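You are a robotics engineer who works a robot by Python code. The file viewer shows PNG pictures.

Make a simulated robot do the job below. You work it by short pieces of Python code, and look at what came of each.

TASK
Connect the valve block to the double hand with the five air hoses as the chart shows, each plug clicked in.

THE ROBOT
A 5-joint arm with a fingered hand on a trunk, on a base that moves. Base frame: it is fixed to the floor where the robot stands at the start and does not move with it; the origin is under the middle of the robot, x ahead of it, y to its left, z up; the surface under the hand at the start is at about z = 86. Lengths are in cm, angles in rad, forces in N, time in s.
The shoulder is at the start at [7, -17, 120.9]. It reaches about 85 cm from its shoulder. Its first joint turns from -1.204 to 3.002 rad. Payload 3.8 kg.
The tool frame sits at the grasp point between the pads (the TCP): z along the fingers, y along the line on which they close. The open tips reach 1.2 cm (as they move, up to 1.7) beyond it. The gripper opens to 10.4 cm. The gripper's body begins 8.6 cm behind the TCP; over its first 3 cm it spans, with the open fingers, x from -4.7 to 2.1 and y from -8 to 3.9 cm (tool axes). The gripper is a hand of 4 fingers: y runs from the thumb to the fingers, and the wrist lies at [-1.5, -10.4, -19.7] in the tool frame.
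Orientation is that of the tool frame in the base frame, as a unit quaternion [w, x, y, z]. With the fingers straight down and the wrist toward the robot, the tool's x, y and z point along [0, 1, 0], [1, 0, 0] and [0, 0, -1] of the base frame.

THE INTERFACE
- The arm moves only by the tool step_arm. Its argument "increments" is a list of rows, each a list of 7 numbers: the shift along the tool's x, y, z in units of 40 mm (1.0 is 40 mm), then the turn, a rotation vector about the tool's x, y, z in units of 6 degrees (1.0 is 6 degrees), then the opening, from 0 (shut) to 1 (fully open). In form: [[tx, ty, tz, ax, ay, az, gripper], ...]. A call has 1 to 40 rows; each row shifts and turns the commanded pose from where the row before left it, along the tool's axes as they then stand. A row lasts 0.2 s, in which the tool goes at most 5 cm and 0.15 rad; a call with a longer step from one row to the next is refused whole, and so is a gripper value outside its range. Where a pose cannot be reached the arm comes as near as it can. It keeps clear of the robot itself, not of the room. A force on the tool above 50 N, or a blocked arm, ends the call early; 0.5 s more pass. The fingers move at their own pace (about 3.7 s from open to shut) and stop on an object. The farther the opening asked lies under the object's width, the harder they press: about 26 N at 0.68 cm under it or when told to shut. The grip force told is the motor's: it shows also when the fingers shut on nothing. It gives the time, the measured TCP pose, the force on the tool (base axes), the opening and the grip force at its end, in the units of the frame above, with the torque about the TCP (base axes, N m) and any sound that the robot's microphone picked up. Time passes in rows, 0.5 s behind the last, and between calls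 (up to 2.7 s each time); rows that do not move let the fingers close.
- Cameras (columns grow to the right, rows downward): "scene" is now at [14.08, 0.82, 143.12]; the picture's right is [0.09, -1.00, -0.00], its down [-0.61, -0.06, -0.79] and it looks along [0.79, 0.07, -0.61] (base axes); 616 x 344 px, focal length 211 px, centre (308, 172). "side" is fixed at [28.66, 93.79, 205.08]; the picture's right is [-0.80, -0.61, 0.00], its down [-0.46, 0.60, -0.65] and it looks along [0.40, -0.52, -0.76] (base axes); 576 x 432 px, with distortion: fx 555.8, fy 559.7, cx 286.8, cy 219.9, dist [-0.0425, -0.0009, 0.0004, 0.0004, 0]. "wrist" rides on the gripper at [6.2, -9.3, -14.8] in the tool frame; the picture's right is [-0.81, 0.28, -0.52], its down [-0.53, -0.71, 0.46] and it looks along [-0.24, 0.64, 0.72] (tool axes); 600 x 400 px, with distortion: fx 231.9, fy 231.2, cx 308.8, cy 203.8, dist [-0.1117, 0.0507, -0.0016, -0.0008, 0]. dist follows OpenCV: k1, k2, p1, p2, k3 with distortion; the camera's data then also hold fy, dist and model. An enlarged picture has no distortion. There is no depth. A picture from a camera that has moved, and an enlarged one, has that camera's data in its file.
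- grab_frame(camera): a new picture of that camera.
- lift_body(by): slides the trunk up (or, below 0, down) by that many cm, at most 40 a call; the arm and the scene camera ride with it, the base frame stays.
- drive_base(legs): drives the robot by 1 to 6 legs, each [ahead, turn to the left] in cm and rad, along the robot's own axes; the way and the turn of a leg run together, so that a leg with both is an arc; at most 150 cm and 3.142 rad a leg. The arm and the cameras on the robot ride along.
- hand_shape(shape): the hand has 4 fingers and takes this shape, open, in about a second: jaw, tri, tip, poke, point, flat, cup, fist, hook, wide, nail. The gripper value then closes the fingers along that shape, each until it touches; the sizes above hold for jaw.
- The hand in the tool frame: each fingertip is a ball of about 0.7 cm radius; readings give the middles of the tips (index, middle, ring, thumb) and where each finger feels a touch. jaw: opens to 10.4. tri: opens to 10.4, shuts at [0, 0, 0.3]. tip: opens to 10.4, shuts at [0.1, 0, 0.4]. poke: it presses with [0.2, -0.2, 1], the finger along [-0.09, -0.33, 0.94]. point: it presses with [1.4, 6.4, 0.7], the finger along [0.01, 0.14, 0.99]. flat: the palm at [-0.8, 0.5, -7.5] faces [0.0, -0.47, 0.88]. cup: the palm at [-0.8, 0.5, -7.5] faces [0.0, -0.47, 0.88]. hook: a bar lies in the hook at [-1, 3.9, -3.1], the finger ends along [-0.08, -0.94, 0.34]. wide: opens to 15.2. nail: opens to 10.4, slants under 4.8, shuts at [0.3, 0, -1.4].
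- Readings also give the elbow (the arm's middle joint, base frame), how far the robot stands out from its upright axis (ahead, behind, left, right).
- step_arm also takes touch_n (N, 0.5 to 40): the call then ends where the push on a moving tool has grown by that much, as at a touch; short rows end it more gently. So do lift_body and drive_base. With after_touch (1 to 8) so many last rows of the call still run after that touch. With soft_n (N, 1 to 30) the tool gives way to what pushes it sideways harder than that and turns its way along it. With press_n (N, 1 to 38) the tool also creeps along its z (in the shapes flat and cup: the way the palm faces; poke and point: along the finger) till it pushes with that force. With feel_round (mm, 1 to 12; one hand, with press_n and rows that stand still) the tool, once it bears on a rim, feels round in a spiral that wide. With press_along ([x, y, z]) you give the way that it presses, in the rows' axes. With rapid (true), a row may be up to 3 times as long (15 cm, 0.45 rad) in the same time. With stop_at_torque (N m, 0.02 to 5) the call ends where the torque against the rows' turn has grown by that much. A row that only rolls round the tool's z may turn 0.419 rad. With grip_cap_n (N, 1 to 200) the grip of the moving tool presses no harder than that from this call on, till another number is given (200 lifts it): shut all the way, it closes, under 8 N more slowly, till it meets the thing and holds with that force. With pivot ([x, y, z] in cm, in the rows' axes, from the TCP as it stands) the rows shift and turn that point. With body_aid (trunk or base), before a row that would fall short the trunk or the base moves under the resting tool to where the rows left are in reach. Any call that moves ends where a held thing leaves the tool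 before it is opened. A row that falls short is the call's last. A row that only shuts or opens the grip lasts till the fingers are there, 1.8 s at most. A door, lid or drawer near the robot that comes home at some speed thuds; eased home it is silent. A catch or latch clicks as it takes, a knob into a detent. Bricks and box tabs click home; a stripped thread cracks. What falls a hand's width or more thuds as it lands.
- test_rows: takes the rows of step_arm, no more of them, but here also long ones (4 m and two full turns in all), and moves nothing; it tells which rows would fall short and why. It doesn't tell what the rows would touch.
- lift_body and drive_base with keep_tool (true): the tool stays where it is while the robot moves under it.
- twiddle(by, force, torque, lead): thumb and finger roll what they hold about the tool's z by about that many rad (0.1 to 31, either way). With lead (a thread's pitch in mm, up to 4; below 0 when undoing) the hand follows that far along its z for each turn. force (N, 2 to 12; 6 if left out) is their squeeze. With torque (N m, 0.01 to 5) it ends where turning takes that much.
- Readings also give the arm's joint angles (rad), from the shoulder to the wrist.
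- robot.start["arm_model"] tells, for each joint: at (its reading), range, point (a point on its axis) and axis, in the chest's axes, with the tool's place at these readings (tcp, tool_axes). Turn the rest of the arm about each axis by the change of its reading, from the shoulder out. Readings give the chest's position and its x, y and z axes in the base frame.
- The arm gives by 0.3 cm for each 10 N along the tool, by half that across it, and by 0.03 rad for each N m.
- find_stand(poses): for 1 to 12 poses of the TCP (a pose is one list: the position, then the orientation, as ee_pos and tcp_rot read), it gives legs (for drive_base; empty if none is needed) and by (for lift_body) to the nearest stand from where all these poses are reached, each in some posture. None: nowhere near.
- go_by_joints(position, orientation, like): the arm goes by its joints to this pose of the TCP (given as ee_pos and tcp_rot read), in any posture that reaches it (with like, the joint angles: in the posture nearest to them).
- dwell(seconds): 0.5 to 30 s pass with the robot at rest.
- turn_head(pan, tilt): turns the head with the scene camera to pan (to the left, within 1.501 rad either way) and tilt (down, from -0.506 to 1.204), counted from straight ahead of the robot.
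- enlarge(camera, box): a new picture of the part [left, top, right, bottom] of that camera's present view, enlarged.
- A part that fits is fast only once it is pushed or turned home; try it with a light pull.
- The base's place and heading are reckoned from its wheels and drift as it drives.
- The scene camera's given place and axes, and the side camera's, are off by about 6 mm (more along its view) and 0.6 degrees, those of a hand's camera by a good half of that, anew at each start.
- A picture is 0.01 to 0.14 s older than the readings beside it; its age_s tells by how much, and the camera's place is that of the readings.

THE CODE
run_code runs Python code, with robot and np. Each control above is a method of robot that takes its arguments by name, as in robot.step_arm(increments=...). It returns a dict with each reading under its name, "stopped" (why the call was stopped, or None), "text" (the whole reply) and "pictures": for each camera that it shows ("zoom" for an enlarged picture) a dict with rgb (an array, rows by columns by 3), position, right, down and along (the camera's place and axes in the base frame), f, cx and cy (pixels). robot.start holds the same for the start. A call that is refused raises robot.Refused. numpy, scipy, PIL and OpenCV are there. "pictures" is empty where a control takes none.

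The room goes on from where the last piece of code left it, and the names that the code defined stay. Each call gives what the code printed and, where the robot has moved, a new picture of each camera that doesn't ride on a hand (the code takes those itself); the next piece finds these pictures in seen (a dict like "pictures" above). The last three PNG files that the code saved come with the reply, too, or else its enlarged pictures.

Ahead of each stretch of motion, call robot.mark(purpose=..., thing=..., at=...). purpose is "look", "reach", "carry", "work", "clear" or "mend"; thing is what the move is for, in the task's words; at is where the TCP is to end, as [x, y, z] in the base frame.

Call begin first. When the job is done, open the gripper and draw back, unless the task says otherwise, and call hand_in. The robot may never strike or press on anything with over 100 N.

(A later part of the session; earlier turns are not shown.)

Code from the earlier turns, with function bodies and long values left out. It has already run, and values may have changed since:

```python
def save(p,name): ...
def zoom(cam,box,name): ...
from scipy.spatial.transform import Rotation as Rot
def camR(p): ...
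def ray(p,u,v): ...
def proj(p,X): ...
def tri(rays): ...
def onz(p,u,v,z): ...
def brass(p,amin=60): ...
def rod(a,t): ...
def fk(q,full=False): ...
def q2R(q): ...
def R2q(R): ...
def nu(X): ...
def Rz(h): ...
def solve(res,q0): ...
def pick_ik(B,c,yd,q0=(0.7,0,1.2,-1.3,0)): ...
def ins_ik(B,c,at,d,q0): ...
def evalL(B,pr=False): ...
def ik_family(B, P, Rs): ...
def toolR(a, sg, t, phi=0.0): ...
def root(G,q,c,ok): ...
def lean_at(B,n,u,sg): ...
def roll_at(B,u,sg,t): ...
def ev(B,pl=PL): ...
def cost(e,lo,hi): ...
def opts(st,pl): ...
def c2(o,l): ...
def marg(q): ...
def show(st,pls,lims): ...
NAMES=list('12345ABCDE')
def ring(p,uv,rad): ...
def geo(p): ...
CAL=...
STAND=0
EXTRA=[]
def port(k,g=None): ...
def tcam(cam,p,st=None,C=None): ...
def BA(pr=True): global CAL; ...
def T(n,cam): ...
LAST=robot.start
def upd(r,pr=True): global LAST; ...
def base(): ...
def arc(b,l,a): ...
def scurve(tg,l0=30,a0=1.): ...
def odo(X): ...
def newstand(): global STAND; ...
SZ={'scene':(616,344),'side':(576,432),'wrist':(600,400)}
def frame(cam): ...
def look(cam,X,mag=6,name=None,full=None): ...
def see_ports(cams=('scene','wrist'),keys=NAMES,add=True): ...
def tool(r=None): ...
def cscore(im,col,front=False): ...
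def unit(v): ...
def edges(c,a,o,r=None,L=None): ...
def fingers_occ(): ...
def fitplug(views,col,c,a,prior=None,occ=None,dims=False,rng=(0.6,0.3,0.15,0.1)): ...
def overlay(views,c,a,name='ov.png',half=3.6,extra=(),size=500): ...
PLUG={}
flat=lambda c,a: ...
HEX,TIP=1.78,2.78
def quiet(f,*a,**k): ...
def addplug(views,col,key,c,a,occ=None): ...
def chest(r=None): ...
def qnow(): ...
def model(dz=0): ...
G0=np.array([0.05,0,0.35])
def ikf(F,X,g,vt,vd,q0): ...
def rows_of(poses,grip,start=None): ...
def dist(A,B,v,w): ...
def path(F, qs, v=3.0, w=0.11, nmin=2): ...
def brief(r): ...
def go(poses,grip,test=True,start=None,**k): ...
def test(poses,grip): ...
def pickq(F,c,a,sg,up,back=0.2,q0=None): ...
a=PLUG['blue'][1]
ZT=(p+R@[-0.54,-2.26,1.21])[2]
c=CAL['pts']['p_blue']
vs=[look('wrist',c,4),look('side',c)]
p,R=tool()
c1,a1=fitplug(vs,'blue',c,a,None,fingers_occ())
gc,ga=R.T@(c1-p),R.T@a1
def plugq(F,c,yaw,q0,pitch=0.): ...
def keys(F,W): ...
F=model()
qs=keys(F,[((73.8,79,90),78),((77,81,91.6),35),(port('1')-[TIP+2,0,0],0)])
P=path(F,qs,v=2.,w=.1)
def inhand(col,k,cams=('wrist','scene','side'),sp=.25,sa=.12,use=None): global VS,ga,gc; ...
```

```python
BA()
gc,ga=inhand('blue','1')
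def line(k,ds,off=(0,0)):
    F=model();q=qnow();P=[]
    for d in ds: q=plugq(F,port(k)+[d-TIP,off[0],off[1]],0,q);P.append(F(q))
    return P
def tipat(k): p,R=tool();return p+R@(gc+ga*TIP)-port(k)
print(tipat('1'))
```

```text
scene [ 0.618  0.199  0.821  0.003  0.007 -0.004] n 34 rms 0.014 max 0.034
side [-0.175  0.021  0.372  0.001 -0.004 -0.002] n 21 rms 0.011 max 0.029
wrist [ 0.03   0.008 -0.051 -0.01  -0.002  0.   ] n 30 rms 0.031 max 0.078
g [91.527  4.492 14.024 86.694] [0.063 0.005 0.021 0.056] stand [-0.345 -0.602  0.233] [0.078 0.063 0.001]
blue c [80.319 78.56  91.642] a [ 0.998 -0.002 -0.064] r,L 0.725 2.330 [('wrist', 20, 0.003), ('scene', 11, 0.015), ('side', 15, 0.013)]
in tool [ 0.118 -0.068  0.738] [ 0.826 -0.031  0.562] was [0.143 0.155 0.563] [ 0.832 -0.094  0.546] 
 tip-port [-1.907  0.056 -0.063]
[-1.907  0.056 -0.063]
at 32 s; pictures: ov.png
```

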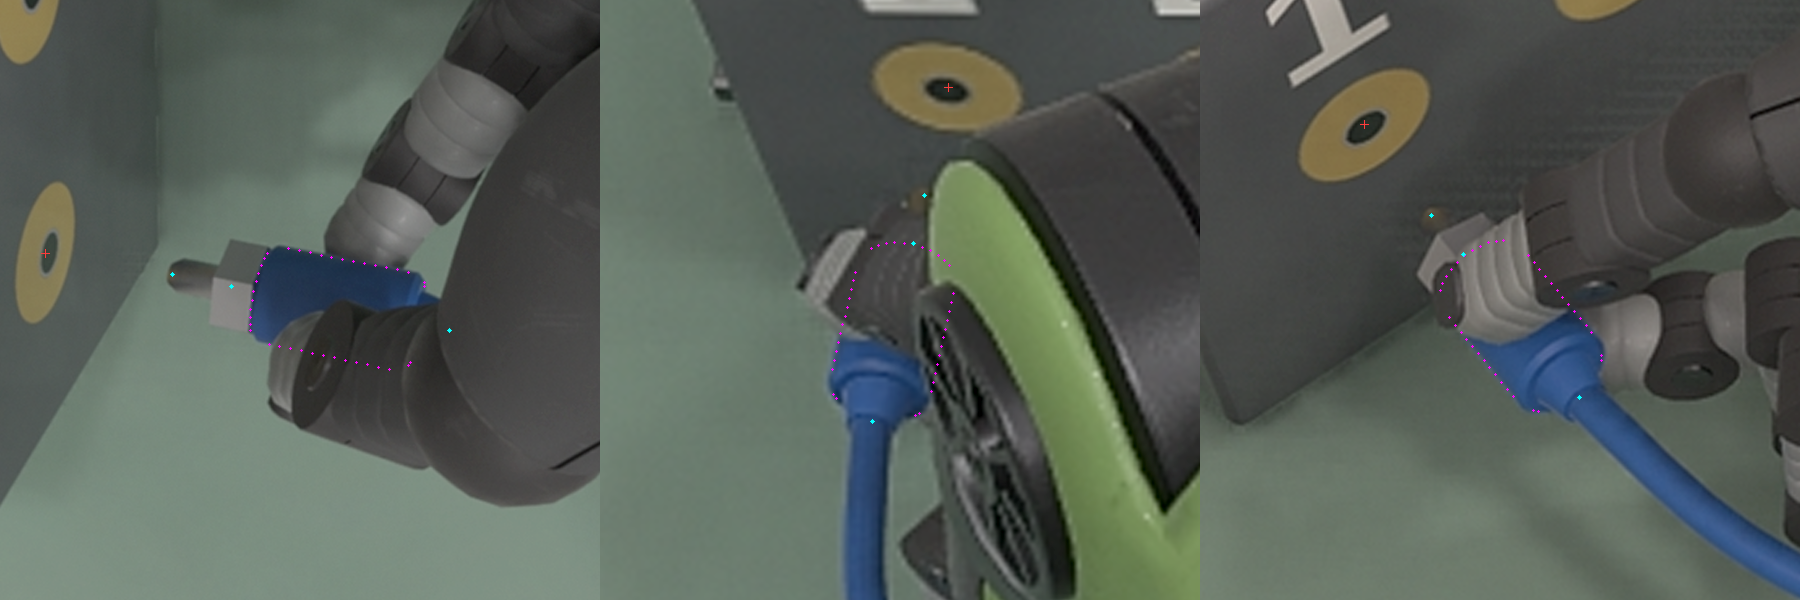

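```python
r=robot.grab_frame(camera='wrist');print({k:v for k,v in r.items() if k!='pictures'})
w=r['pictures']['wrist'];Rt=q2R(LAST['tcp_rot']);print(Rt.T@(w['position']-LAST['ee_pos']))
w0=robot.start['pictures']['wrist'];Rt=q2R(robot.start['tcp_rot']);print(Rt.T@(w0['position']-robot.start['ee_pos']))
robot.mark(purpose='work',thing='push blue air hose plug into valve port 1',at=odo(port('1')-[2,0,0]))
P=line('1',[-1.5,-1.0,-.6,-.35,-.15,0,.15,.3,.45,.6,.75,.9,1.0])
go(P,0.,touch_n=4);print(tipat('1'))
g2=inhand('blue','1')
```

```text
{'stopped': None, 'text': 'taken', 'taken': ''}
[  6.093  -9.383 -14.603]
[  6.476  -9.285 -14.81 ]
t 38.0 pinch [82.43  78.223 91.606] F [-1.529 -0.054 -0.4  ] gap 0.66 grip 25.2 stopped stopped in row 12: the force on the tool changed by as much as was asked; the commanded pose now lies on the row's line, as far along as the tool got
   fingertips: [[0.12, 1.18, 0.43], [-0.95, -0.18, -5.92], [-2.49, -0.44, -6.45], [0.02, -1.18, 0.33]] | touch: [[0.09, 0.66, 0.39], -, -, [0.12, -0.72, 0.41]] | joint angles: [0.415, -0.127, 0.0, 1.051, 0.0, -0.864, 2.609] | joints allow a turn about the tool's z of: [0.0, 0.0] | stopped in row 12: the force on the tool changed by as much as was asked; the commanded pose now lies on the row's line, as far along as the tool got
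   rows 13 err [-0.514  0.007  0.026] [ 0.005  0.    -0.002]
[0.487 0.001 0.028]
blue c [82.483 78.514 91.32 ] a [ 0.998 -0.    -0.067] r,L 0.725 2.330 [('wrist', 16, 0.014), ('scene', 11, 0.068), ('side', 16, 0.012)]
in tool [-0.114  0.155  0.694] [0.811 0.03  0.584] was [ 0.118 -0.068  0.738] [ 0.826 -0.031  0.562] 
 tip-port [ 0.257  0.013 -0.393]
at 38 s; pictures: scene, side, ov.png
```

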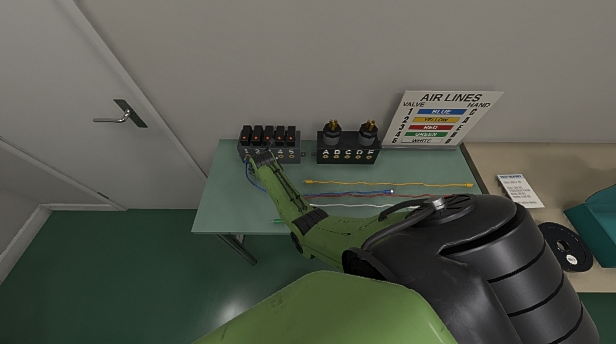

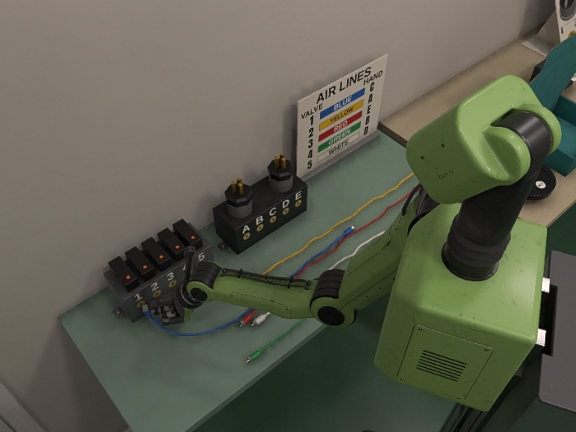

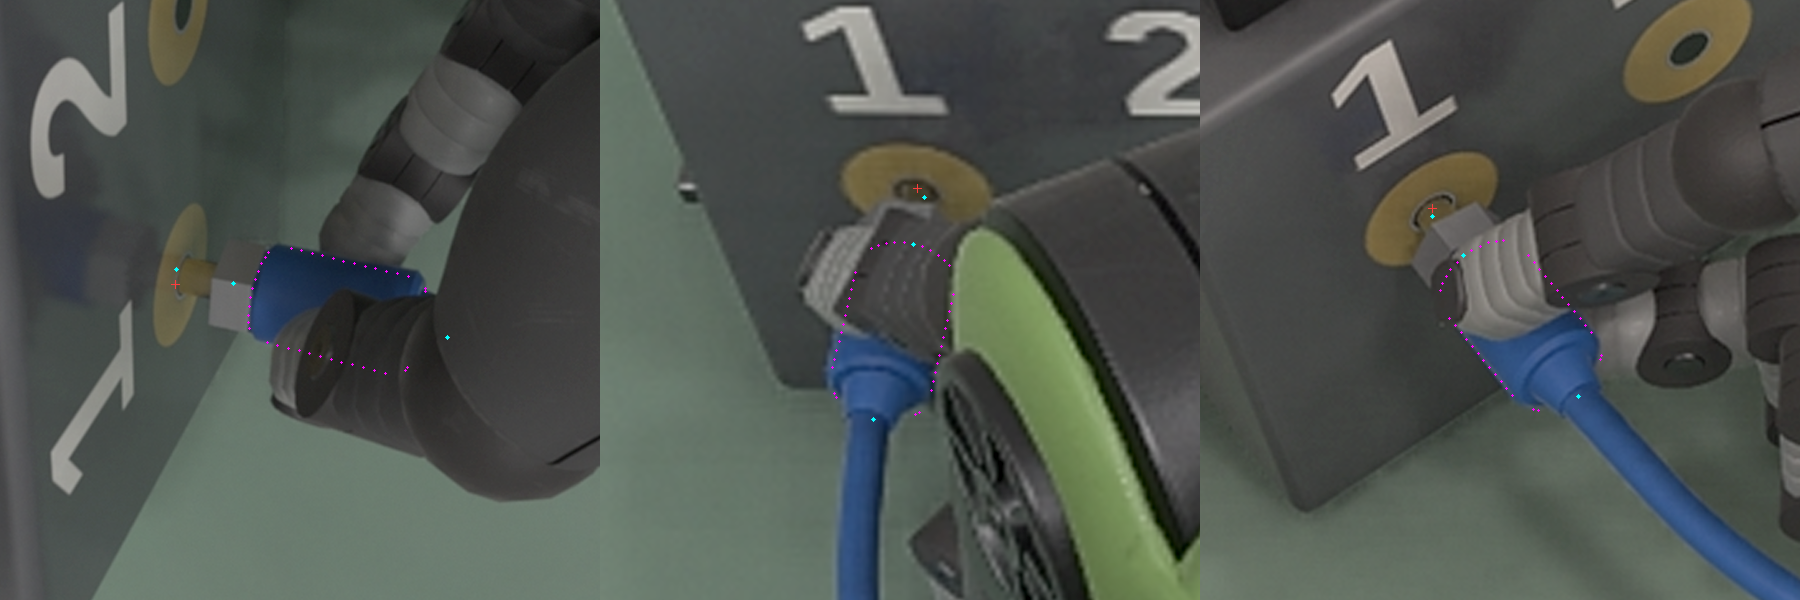

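```python
def shift(vs,grip,**k):
    p,R=tool();return go([(p+np.array(v,float),R) for v in vs],grip,**k)
r=shift([[d,0,0] for d in np.arange(1,11)*0.1],0.,touch_n=20);print(tipat('1'))
g2=inhand('blue','1')
```

```text
t 40.3 pinch [82.822 78.171 91.623] F [-11.042  -2.411   0.5  ] gap 0.67 grip 25.8 stopped None
   fingertips: [[0.12, 1.18, 0.43], [-0.95, -0.18, -5.92], [-2.49, -0.44, -6.45], [-0.11, -1.06, 0.19]] | touch: [[0.05, 0.81, 0.35], -, -, [-0.06, -0.7, 0.24]] | joint angles: [0.438, -0.122, 0.0, 1.016, 0.0, -0.86, 2.609] | joints allow a turn about the tool's z of: [0.0, 0.0]
   rows 10 err [-0.608 -0.051  0.02 ] [-0.01   0.002 -0.001]
[ 0.879 -0.054  0.037]
blue c [82.805 78.532 91.232] a [0.999 0.025 0.03 ] r,L 0.725 2.330 [('wrist', 16, 0.006), ('scene', 11, 0.039), ('side', 15, 0.016)]
in tool [-0.231  0.224  0.744] [ 0.817 -0.071  0.572] was [ 0.118 -0.068  0.738] [ 0.826 -0.031  0.562] 
 tip-port [ 0.583  0.101 -0.212]
at 40 s; pictures: scene, side, ov.png
```

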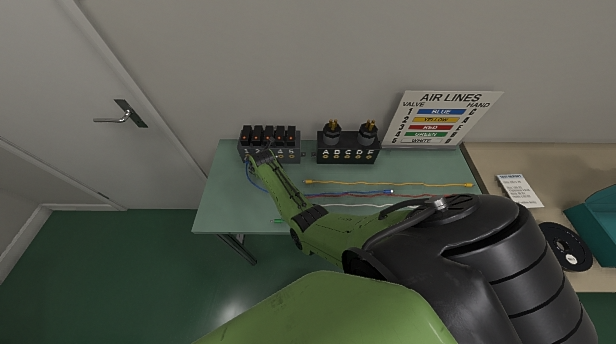

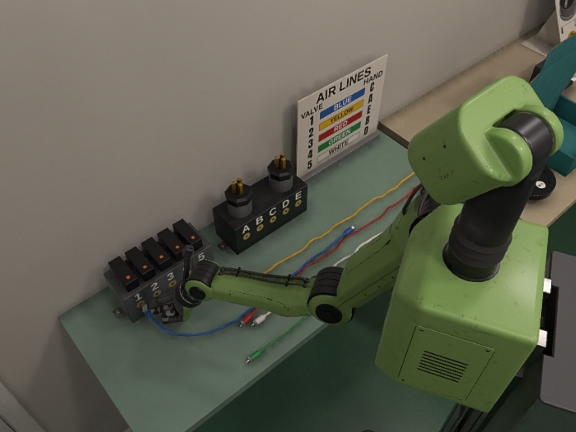

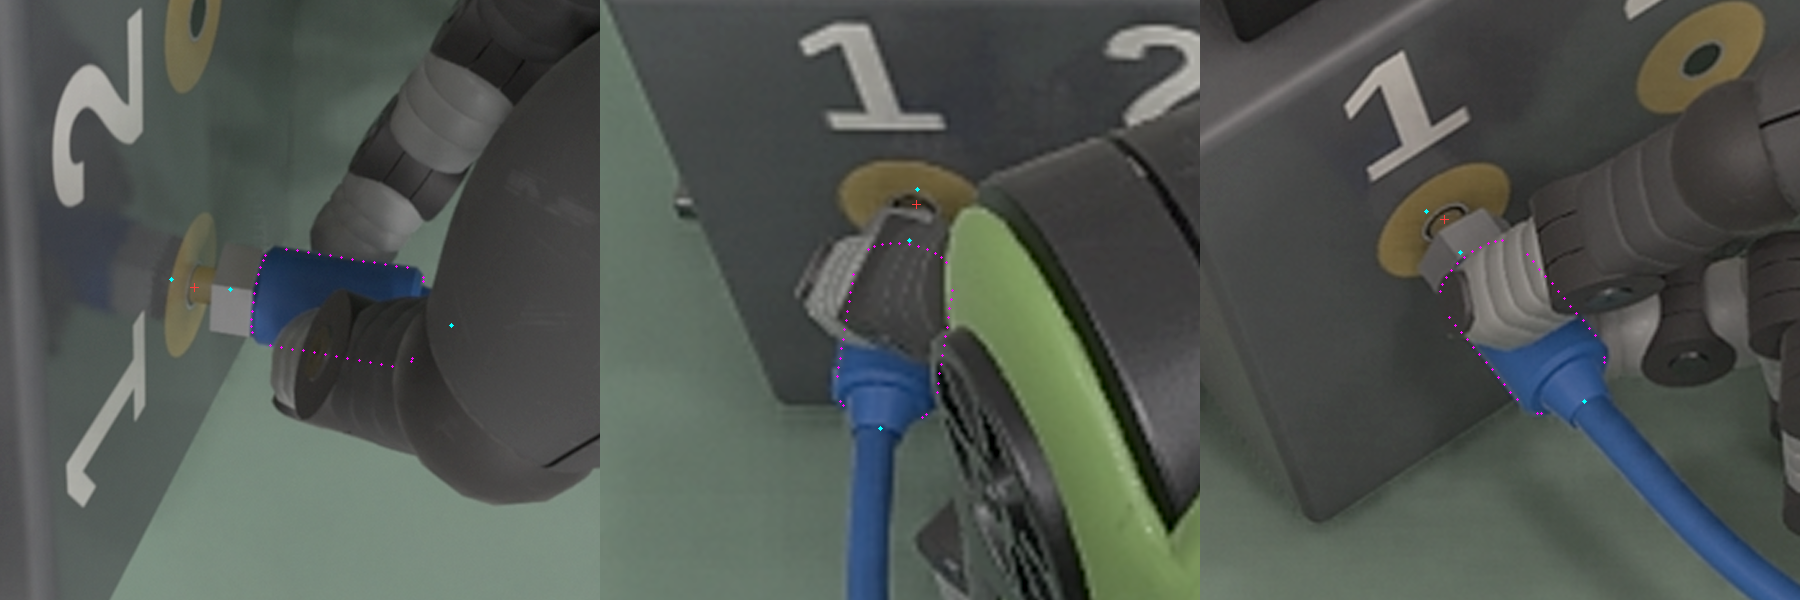

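```python
r=shift([[d,0,0] for d in np.arange(1,9)*0.1],0.,touch_n=14);print(tipat('1'))
g2=inhand('blue','1')
```

```text
t 42.1 pinch [83.153 78.424 91.523] F [-15.134  -3.791   2.4  ] gap 0.67 grip 25.5 stopped None
   fingertips: [[0.12, 1.18, 0.43], [-0.95, -0.18, -5.92], [-2.49, -0.44, -6.45], [0.02, -1.2, 0.33]] | touch: [[-0.02, 0.71, 0.38], -, -, [-0.03, -0.71, 0.38]] | joint angles: [0.459, -0.119, 0.0, 0.979, 0.0, -0.846, 2.613] | joints allow a turn about the tool's z of: [0.0, 0.0] | heard: snap
   rows 8 err [-0.469  0.253 -0.1  ] [-0.002 -0.001  0.001]
[ 1.21   0.202 -0.061]
blue c [83.12  78.546 91.226] a [ 0.999 -0.029  0.014] r,L 0.726 2.330 [('wrist', 18, 0.011), ('scene', 12, 0.109), ('side', 14, 0.012)]
in tool [-0.099  0.228  0.522] [ 0.843 -0.035  0.536] was [ 0.118 -0.068  0.738] [ 0.826 -0.031  0.562] 
 tip-port [ 0.898 -0.036 -0.261]
at 42 s; pictures: scene, side, ov.png
```

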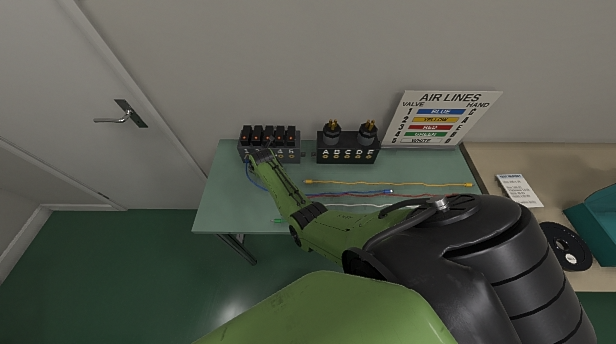

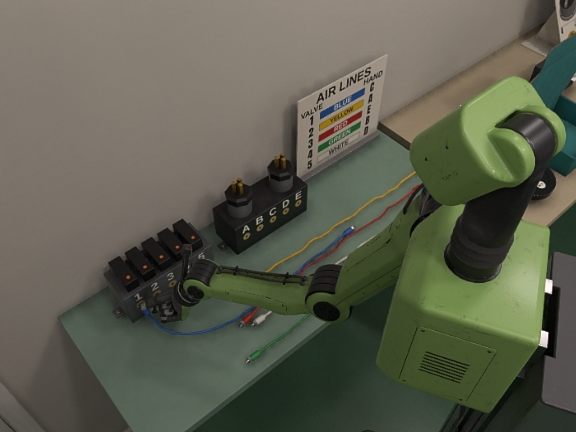

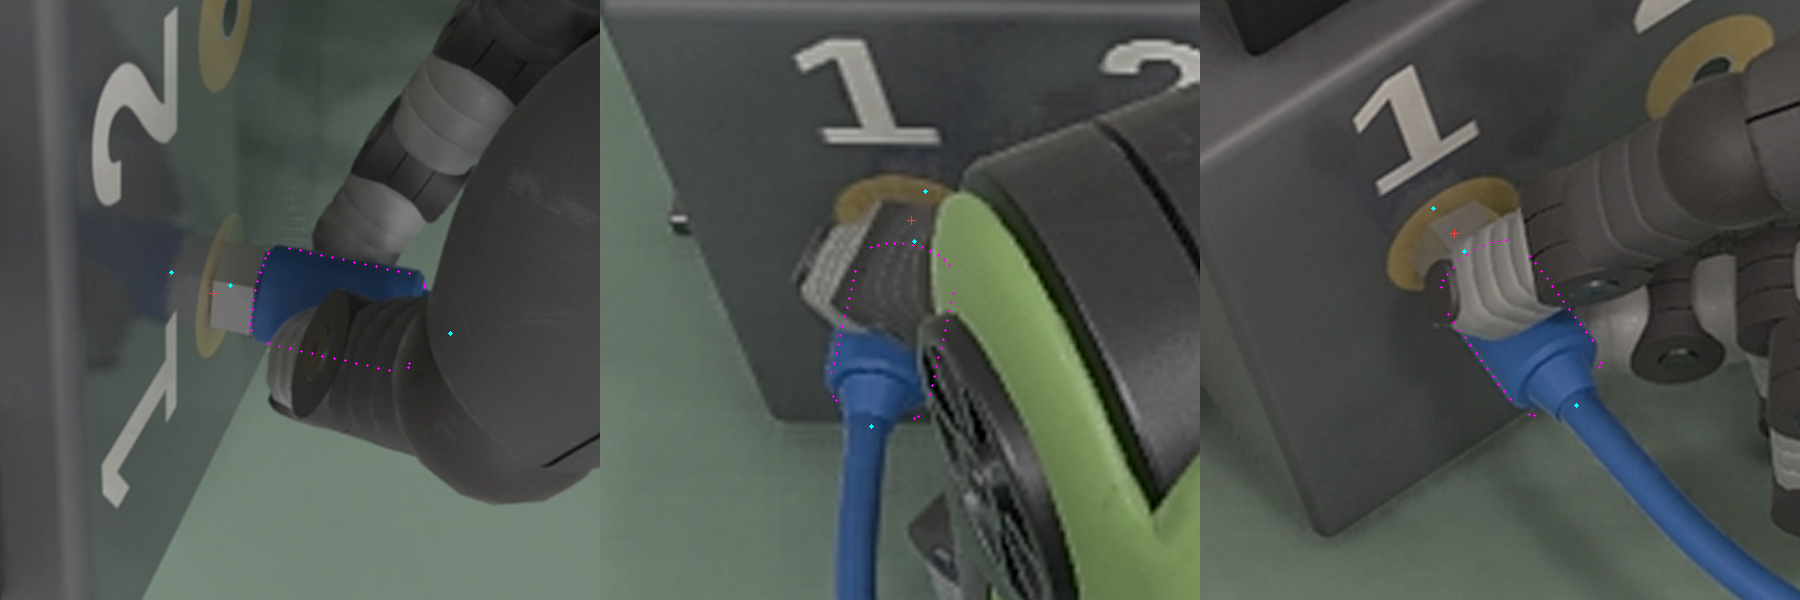

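```python
def press(n,dirv,rows=2,**k):
    p,R=tool();r=upd(robot.step_arm(increments=[[0,0,0,0,0,0,0.]]*rows,press_n=n,press_along=[float(v) for v in R.T@np.array(dirv,float)],**k),False);brief(r);return r
robot.mark(purpose='work',thing='light pull on blue plug in valve port 1',at=LAST['ee_pos'])
r=press(4,[-1,0,0]);print(tipat('1'))
g2=inhand('blue','1')
```

```text
t 43.0 pinch [82.905 78.345 91.585] F [ 0.563 -1.511 -0.5  ] gap 0.67 grip 25.9 stopped None
   mean force: [-6.25, -0.67, 0.56] | fingertips: [[0.12, 1.18, 0.43], [-0.91, -0.3, -5.89], [-2.49, -0.44, -6.45], [0.38, -1.24, 0.27]] | touch: [[0.05, 0.78, 0.32], -, -, [0.29, -0.73, 0.39]] | joint angles: [0.436, -0.124, 0.0, 1.023, 0.0, -0.857, 2.608] | joints allow a turn about the tool's z of: [0.0, 0.0]
[0.962 0.119 0.017]
blue c [83.25  78.579 91.342] a [ 0.997 -0.013 -0.075] r,L 0.726 2.330 [('wrist', 17, 0.009), ('scene', 10, 0.092), ('side', 18, 0.012)]
in tool [0.162 0.127 0.802] [0.814 0.045 0.579] was [ 0.118 -0.068  0.738] [ 0.826 -0.031  0.562] 
 tip-port [ 1.022  0.042 -0.393]
at 43 s; pictures: scene, side, ov.png
```

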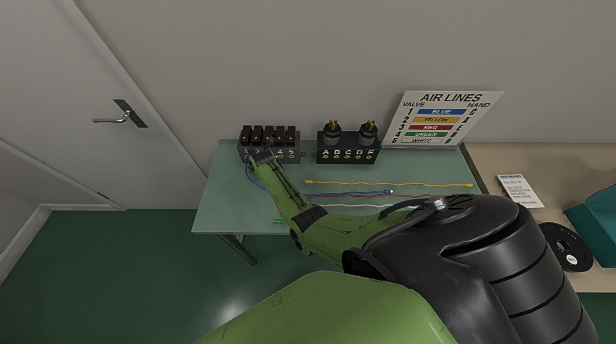

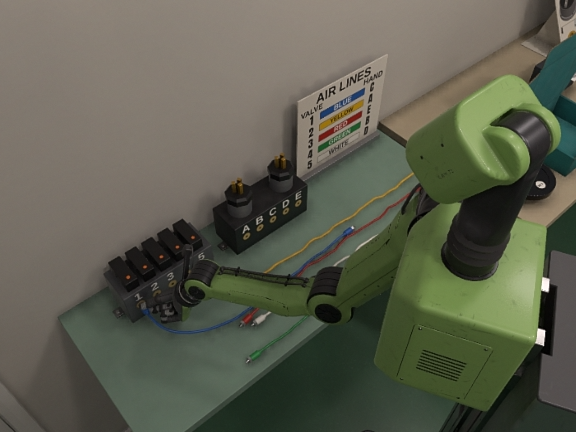

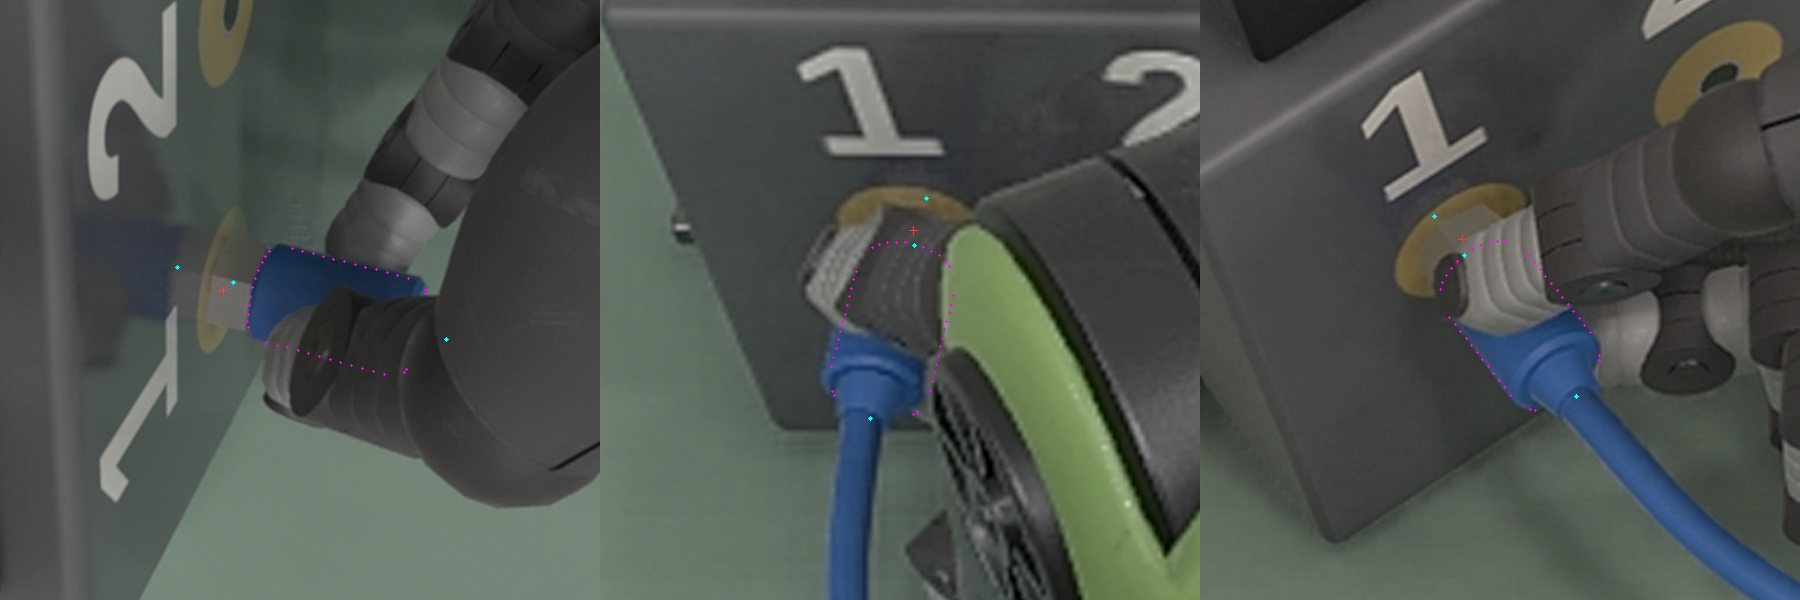

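```python
r=press(4,[-1,0,0],5);print(tipat('1'))
g2=inhand('blue','1')
c,a=PLUG['yellow'];look('side',[72,62,87],3,'s1');look('scene',[72,55,87],4,'s2');
```

```text
t 44.2 pinch [82.903 78.438 91.677] F [ 4.307 -0.829 -0.2  ] gap 0.7 grip 25.8 stopped None
   mean force: [2.92, -1.56, -0.03] | fingertips: [[0.12, 1.18, 0.43], [-0.91, -0.3, -5.89], [-2.49, -0.44, -6.45], [0.43, -1.24, 0.33]] | touch: [[0.09, 0.72, 0.42], -, -, [0.31, -0.63, 0.36]] | joint angles: [0.431, -0.126, 0.0, 1.031, 0.0, -0.857, 2.606] | joints allow a turn about the tool's z of: [0.0, 0.0]
[0.96  0.224 0.119]
blue c [83.166 78.618 91.472] a [ 0.994 -0.036 -0.105] r,L 0.725 2.330 [('wrist', 17, 0.021), ('scene', 12, 0.079), ('side', 18, 0.012)]
in tool [0.132 0.116 0.701] [0.819 0.086 0.567] was [ 0.118 -0.068  0.738] [ 0.826 -0.031  0.562] 
 tip-port [ 0.929  0.018 -0.347]
at 44 s; pictures: scene, side, ov.png, s1.png, s2.png
```

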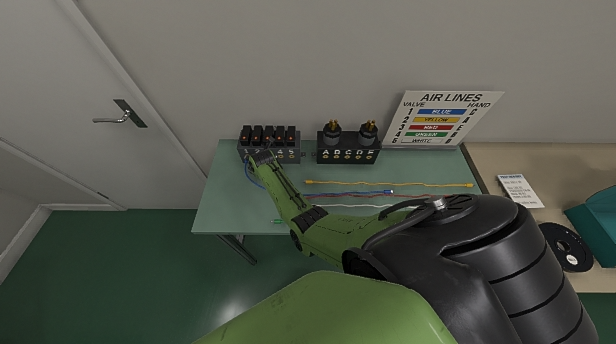

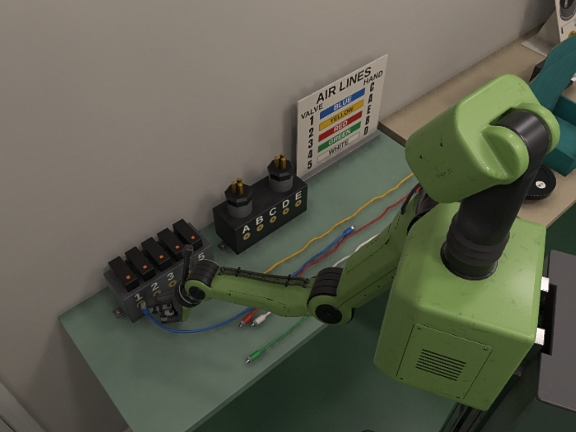

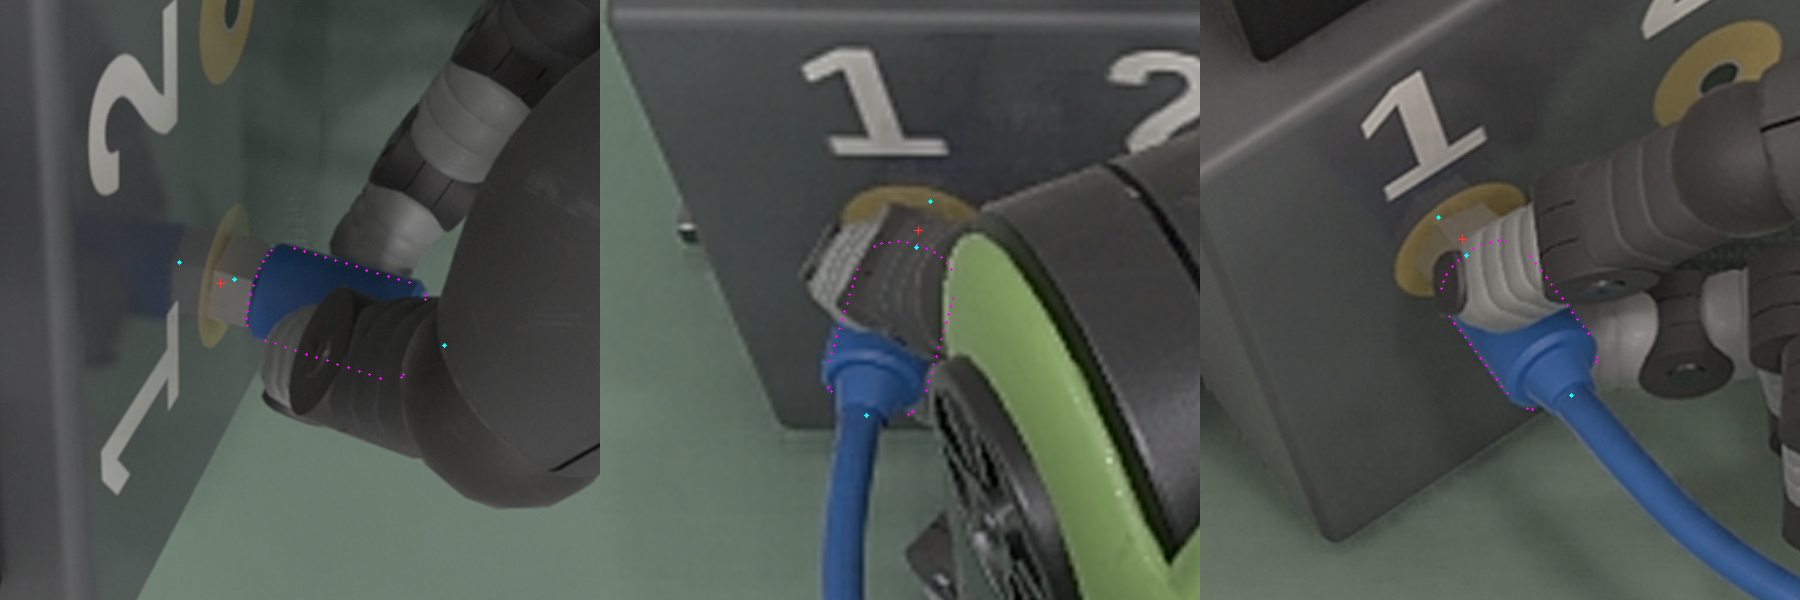

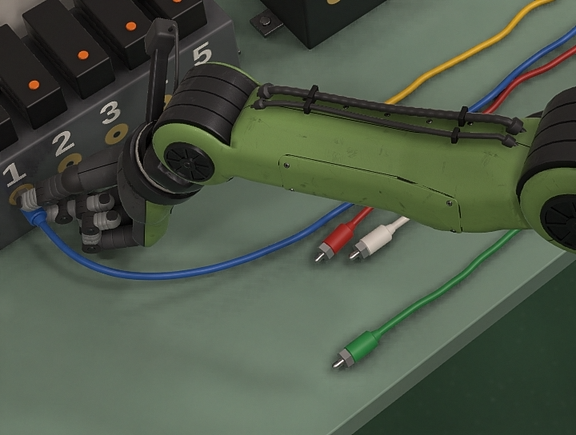

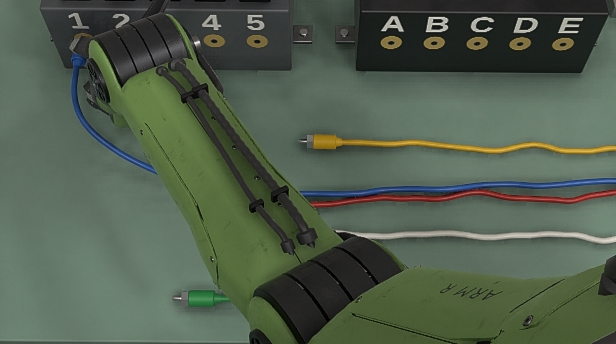

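```python
def zero(cam,near,full=None,n=3):
    full=frame(cam) if full is None else full;tc=tcam(cam,full);W,H=SZ[cam];out=[]
    for k in sorted(NAMES,key=lambda k:abs(port(k)[1]-near[1]))[:7]:
        if k in DONE: continue
        X=port(k);c=(X-tc['position'])@camR(tc);uv=proj(tc,X)
        if c[2]<5 or np.hypot(*c[:2])/c[2]>1.5 or not(8<uv[0]<W-8 and 8<uv[1]<H-8) or (X-tc['position'])[0]/np.linalg.norm(c)<0.15: continue
        p=look(cam,X,6 if c[2]>22 else 4,full=full);t=tcam(cam,p);pu=proj(t,X);r=ring(p,pu,p['f']/c[2]*(np.linalg.norm(c)/c[2])**.5)
        if r is None: continue
        o,d=ray(t,*r[0]);e=(X-o)-((X-o)@d)*d
        if np.linalg.norm(e)<.5: out.append(e)
        if len(out)>=n: break
    e=np.median(out,0) if out else np.zeros(3);print('  zero',cam,len(out),e)
    return Rz(-CAL['st'][0 if cam=='side' else STAND][2])@e
def zlook(cam,X,mag=None):
    full=frame(cam);e=zero(cam,X,full);p=look(cam,X,mag or(3.5 if cam=='wrist' else 6),full=full);p['position']=p['position']+e;return p
def inhand(col,k,cams=('wrist','scene','side'),sp=.15,sa=.08,use=None):
    global VS
    p,R=tool();c0=p+R@gc;a0=R@ga
    VS=[zlook(cam,c0+a0*1.5) for cam in cams]
    c1,a1=fitplug([v for v in VS if use is None or v['cam'] in use],col,c0,a0,lambda c,a:np.r_[(c-c0)/sp,(a-a0)/sa],fingers_occ())
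    print('in tool',R.T@(c1-p),R.T@a1,'was',gc,ga,'\n tip-port',c1+a1*TIP-port(k))
    overlay(VS,c1,a1,extra=[port(k),port(k)*[0,1,1]+[(c1+a1*2.65)[0],0,0]],half=4.5,size=600);return R.T@(c1-p),R.T@a1
DONE={'1'}
def posq(F,X,q0,Rw=None):
    Rw=F(q0)[1] if Rw is None else Rw
    return solve(lambda q:np.r_[F(q)[0]+F(q)[1]@G0-X,3*Rot.from_matrix(F(q)[1]@Rw.T).as_rotvec()],q0)[0]
def release(g=.26):
    r=upd(robot.step_arm(increments=[[0,0,0,0,0,0,g]]),False);brief(r)
def ontable(col,c,a,cams=('wrist','scene','side'),occ=True,use=None):
    global VS
    VS=[zlook(cam,c) for cam in cams];c1,a1=fitplug([v for v in VS if use is None or v['cam'] in use],col,c,a,lambda c,a:[(c[2]-CAL['g'][3])/.04,a[2]/.01],fingers_occ() if occ else None)
    overlay(VS,c1,a1,half=5,size=600);return c1,a1
c,a=ontable('yellow',*PLUG['yellow'],cams=('scene',))
robot.mark(purpose='clear',thing='blue plug in valve port 1',at=odo([80,74,94]))
release()
F=model();p,R=tool();X=p+R@G0
q1=posq(F,X-3*R[:,2],qnow());qh=pickq(F,c,a,1,2.5,q0=np.array([0,.2,1.5,-.9,.6]))[0]
q2=posq(F,np.array([77,65,95.]),(q1+qh)/2)
P=path(F,[q1,q2,qh],v=2.5,w=.12);print(q1,q2,qh,len(P));print(np.array([np.r_[p+R@G0,p+R@[0,4.5,-5],p+R@[6.2,-9.3,-14.8]] for p,R in P]).round(1));test(P,.26)
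```

```text
zero scene 3 [-0.001  0.     0.001]
yellow c [75.719 53.401 86.7  ] a [ 0.021  1.    -0.001] r,L 0.726 2.330 [('scene', 39, 0.036)]
t 46.0 pinch [82.823 78.43  91.757] F [ 0.172  0.143 -0.3  ] gap 2.73 grip 0.0 stopped None
   mean force: [0.72, -0.39, -0.23] | fingertips: [[-0.03, 2.12, 0.38], [-0.8, -0.42, -4.8], [-2.44, -0.75, -5.62], [0.03, -2.2, 0.34]] | joint angles: [0.429, -0.126, 0.0, 1.033, 0.0, -0.859, 2.606] | joints allow a turn about the tool's z of: [0.0, 0.0]
[ 0.327 -0.118  1.228 -0.953  2.596] [ 0.091  0.056  1.685 -1.16   1.635] [-0.032  0.237  1.666 -1.003  0.67 ] 22
[[ 82.3  77.8  92.   79.2  72.1  89.6  79.1  66.5 106.7]
 [ 81.4  76.6  92.6  78.2  70.9  90.1  78.1  65.4 107.3]
 [ 80.3  74.5  93.2  77.3  68.7  90.9  76.9  63.7 108.2]
 [ 79.5  72.7  93.7  77.   66.5  91.7  76.2  62.6 109.2]
 [ 78.9  71.4  94.1  77.1  64.9  92.4  75.8  62.1 110.1]
 [ 78.5  70.4  94.4  77.3  63.6  93.   75.4  61.9 110.8]
 [ 78.2  69.4  94.6  77.6  62.5  93.6  75.1  61.8 111.5]
 [ 77.9  68.5  94.7  77.9  61.6  94.2  74.7  61.7 112. ]
 [ 77.6  67.7  94.9  78.2  60.7  94.8  74.3  61.7 112.4]
 [ 77.4  66.7  94.9  78.6  59.9  95.4  73.8  61.7 112.7]
 [ 77.1  65.7  95.   78.9  59.   96.   73.2  61.6 112.9]
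 [ 76.9  64.5  95.   79.2  58.1  96.6  72.6  61.4 113. ]
 [ 76.7  63.3  94.8  79.4  57.2  97.   71.9  61.1 112.9]
 [ 76.5  62.1  94.6  79.6  56.4  97.2  71.2  60.8 112.6]
 [ 76.3  60.9  94.1  79.8  55.7  97.3  70.5  60.4 112. ]
 [ 76.2  59.6  93.6  80.   55.   97.2  69.9  60.  111.3]
 [ 76.   58.4  92.9  80.1  54.4  97.   69.2  59.6 110.4]
 [ 75.9  57.1  92.1  80.1  53.8  96.6  68.5  59.  109.3]
 [ 75.8  55.8  91.3  80.2  53.2  96.   67.8  58.4 108.1]
 [ 75.7  54.5  90.3  80.2  52.7  95.3  67.1  57.7 106.7]
 [ 75.7  53.6  89.6  80.2  52.3  94.8  66.7  57.1 105.7]
 [ 75.7  53.2  89.2  80.2  52.1  94.5  66.5  56.8 105.2]]
every row is in reach
fingertips at the last pose, as now bent (base frame): [[88.2, 34.4, 89.1], [85.3, 33.4, 94.1], [84.6, 31.7, 94.6], [84.0, 35.5, 89.2]]
at 46 s; pictures: scene, side, ov.png
```

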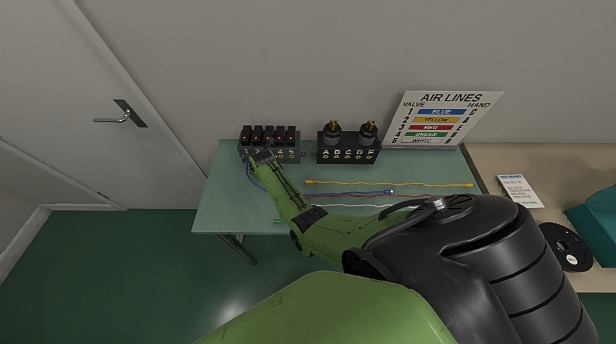

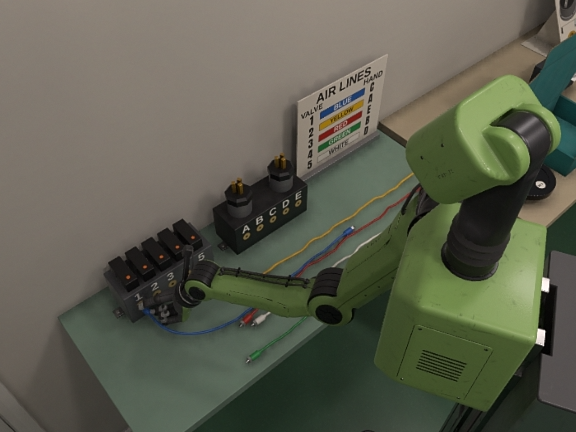

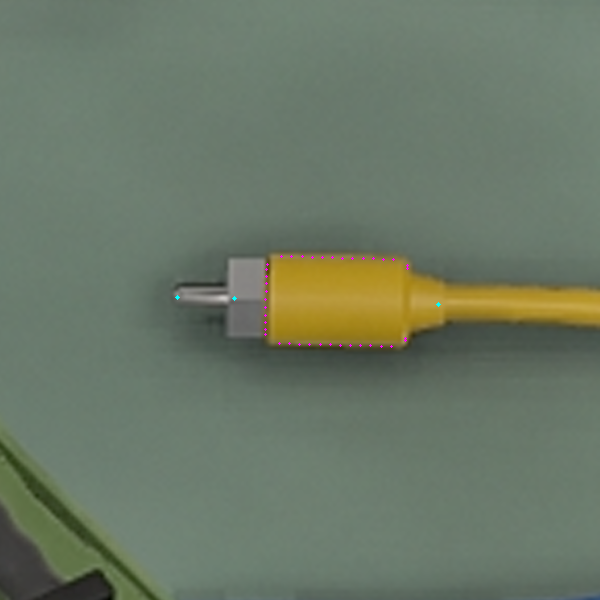

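```python
robot.mark(purpose='reach',thing='yellow air hose, valve end plug',at=odo(c))
go(P,.26)
def descend(c,a,sg,g=.26,back=.2,side=0.):
    F=model();p,R=tool();h0=(p+R@G0)[2]-c[2];cc=c+side*np.cross([0,0,-1.],sg*a)
    P=[F(pickq(F,cc,a,sg,h,back)[0]) for h in (3.5,3,2.5,2.0,1.5,1.05,0.7,0.5,0.35,0.2,0.1,0,-0.1) if h<h0-.25]
    return go(P,g,touch_n=2.0)
def pinch(col,c,a,cams=('wrist','side')):
    global VS
    r=upd(robot.step_arm(increments=[[0,0,0,0,0,0,0.]]*2),False);brief(r);p,R=tool()
    VS=[zlook(cam,c) for cam in cams];c0=c-R[:,1]*(R[:,1]@(c-p))
    c1,a1=fitplug(VS,col,c0,a,lambda cc,aa:np.r_[(cc-c0)/[.2,.2,.1],(aa-a)/[.15,.15,.04]],fingers_occ());print('in tool',R.T@(c1-p),R.T@a1)
    overlay(VS,c1,a1,half=4,size=600);return R.T@(c1-p),R.T@a1
descend(c,a,1)
gc,ga=pinch('yellow',c,a,('wrist','scene','side'))
```

```text
t 50.7 pinch [75.276 53.404 89.304] F [-0.31  0.44 -0.3 ] gap 2.73 grip 0.0 stopped None
   fingertips: [[-0.03, 2.12, 0.38], [-0.73, -0.41, -4.7], [-2.44, -0.75, -5.62], [0.03, -2.2, 0.34]] | joint angles: [-0.031, 0.232, 0.0, 1.676, 0.0, -1.021, 0.668] | joints allow a turn about the tool's z of: [0.0, 0.0]
   rows 22 err [-0.435  0.203  0.104] [-0.002  0.009 -0.002]
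t 53.1 pinch [75.898 53.101 86.855] F [ 0.487  0.115 -0.1  ] gap 2.97 grip 0.1 stopped stopped in row 9: the force on the tool changed by as much as was asked; the commanded pose now lies on the row's line, as far along as the tool got
   fingertips: [[-0.02, 1.97, 0.33], [-0.73, -0.41, -4.7], [-2.44, -0.75, -5.62], [0.03, -2.2, 0.34]] | touch: [-, -, -, [-0.52, -2.37, 1.06]] | joint angles: [-0.024, 0.23, 0.0, 1.578, 0.0, -0.918, 0.67] | joints allow a turn about the tool's z of: [0.0, 0.0] | stopped in row 9: the force on the tool changed by as much as was asked; the commanded pose now lies on the row's line, as far along as the tool got
   rows 10 err [ 0.182 -0.1    0.255] [-0.003 -0.003 -0.002]
t 55.0 pinch [75.924 53.117 86.855] F [-0.166  0.269  1.4  ] gap 1.14 grip 26.2 stopped None
   mean force: [-0.1, -0.01, 0.69] | fingertips: [[0.14, 1.23, 0.29], [-0.78, -0.46, -5.35], [-2.46, -0.57, -6.33], [-0.02, -1.0, 0.23]] | touch: [[0.06, 0.83, 0.41], -, -, [0.07, -0.6, 0.27]] | joint angles: [-0.024, 0.23, 0.0, 1.578, 0.0, -0.916, 0.67] | joints allow a turn about the tool's z of: [0.0, 0.0]
  zero wrist 1 [-0.086  0.02  -0.133]
  zero scene 3 [-0.004 -0.008 -0.002]
  zero side 3 [ 0.003 -0.001  0.001]
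yellow c [76.032 53.436 86.801] a [-0.006  1.    -0.012] r,L 0.726 2.330 [('wrist', 24, 0.008), ('scene', 6, 0.025), ('side', 25, 0.013)]
in tool [0.356 0.101 0.461] [ 0.981 -0.029  0.19 ]
at 55 s; pictures: scene, side, ov.png
```

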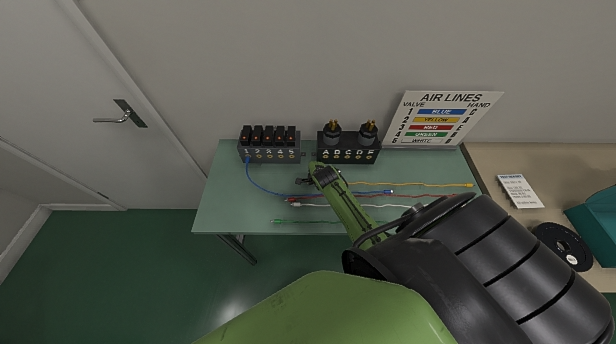

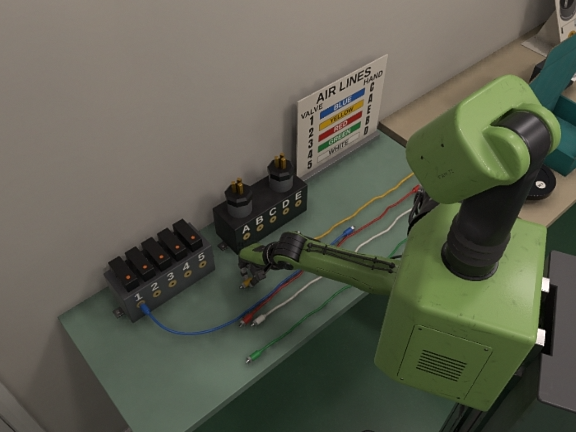

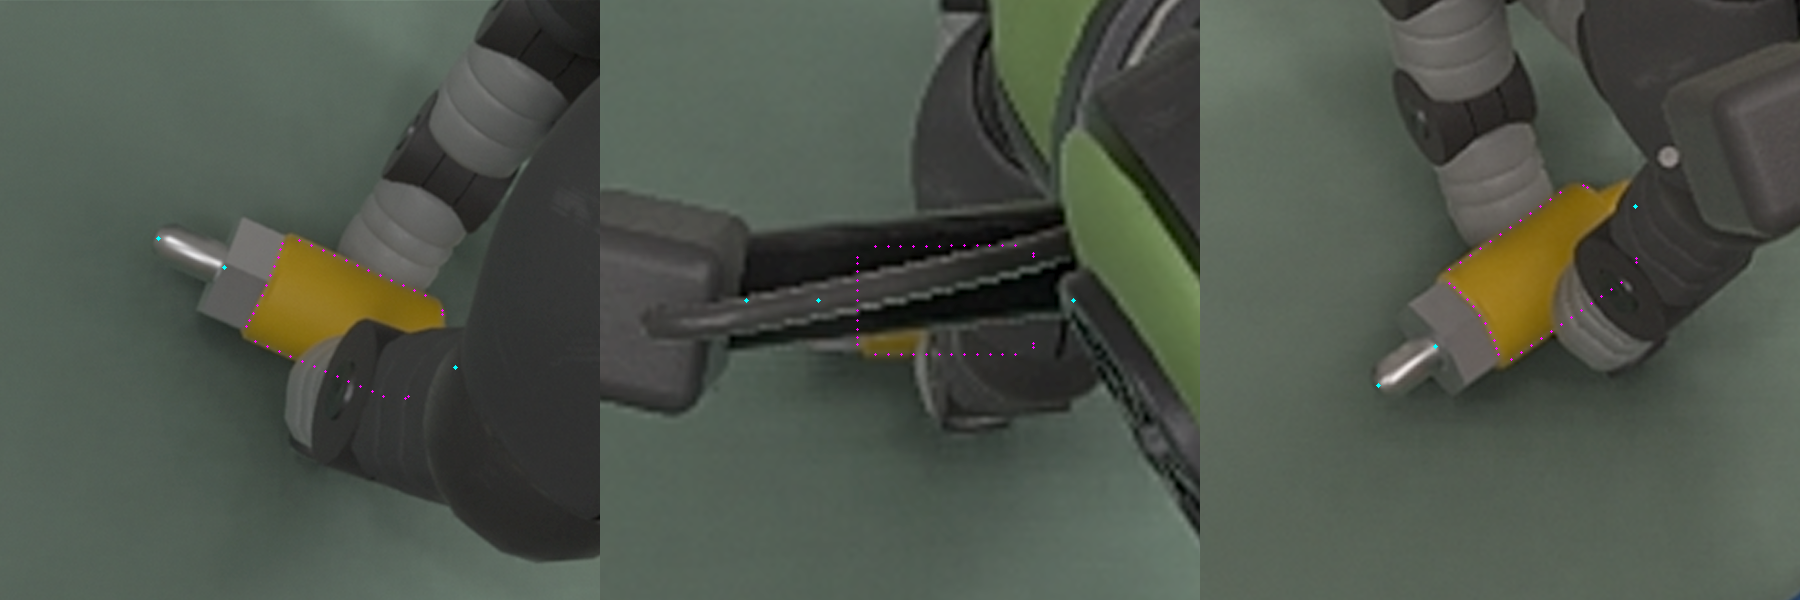

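```python
F=model();qs=keys(F,[((76.2,60,90.3),80),((77.6,70,91.6),35),(port('2')-[TIP+1.5,0,0],0)])
P=path(F,qs,v=2.2,w=.11);test(P,0)
robot.mark(purpose='carry',thing='yellow air hose plug to valve port 2',at=odo(P[-1][0]))
go(P+[P[-1]],0.)
g2=inhand('yellow','2')
```

```text
[ 0.22   0.119  1.506 -1.355  0.791] roll 17
[ 0.48  -0.016  1.179 -1.523  1.612] roll 38
[ 0.547 -0.069  1.033 -1.386  2.257] roll 46
every row is in reach
fingertips at the last pose, as now bent (base frame): [[95.6, 53.1, 90.9], [93.0, 50.8, 95.8], [91.2, 51.0, 96.4], [95.8, 54.6, 92.6]]
t 59.5 pinch [80.463 74.086 91.888] F [0.079 0.533 0.3  ] gap 1.13 grip 26.2 stopped None
   fingertips: [[0.07, 1.31, 0.3], [-0.79, -0.26, -5.87], [-2.57, -0.37, -6.64], [-0.02, -1.0, 0.23]] | touch: [[0.03, 0.89, 0.43], -, -, [0.04, -0.61, 0.28]] | joint angles: [0.545, -0.07, 0.0, 1.038, 0.0, -1.386, 2.258] | joints allow a turn about the tool's z of: [0.0, 0.0]
   rows 21 err [0.06  0.04  0.246] [ 0.    -0.003 -0.004]
  zero wrist 0 [0. 0. 0.]
  zero scene 2 [-0.008 -0.005 -0.006]
  zero side 3 [ 0.    -0.001  0.001]
yellow c [80.683 74.071 91.476] a [0.999 0.03  0.028] r,L 0.725 2.330 [('wrist', 20, 0.004), ('scene', 11, 0.067), ('side', 13, 0.011)]
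in tool [0.222 0.303 0.662] [ 0.978 -0.07   0.197] was [0.356 0.101 0.461] [ 0.981 -0.029  0.19 ] 
 tip-port [-1.539  0.146  0.026]
at 60 s; pictures: scene, side, ov.png
```

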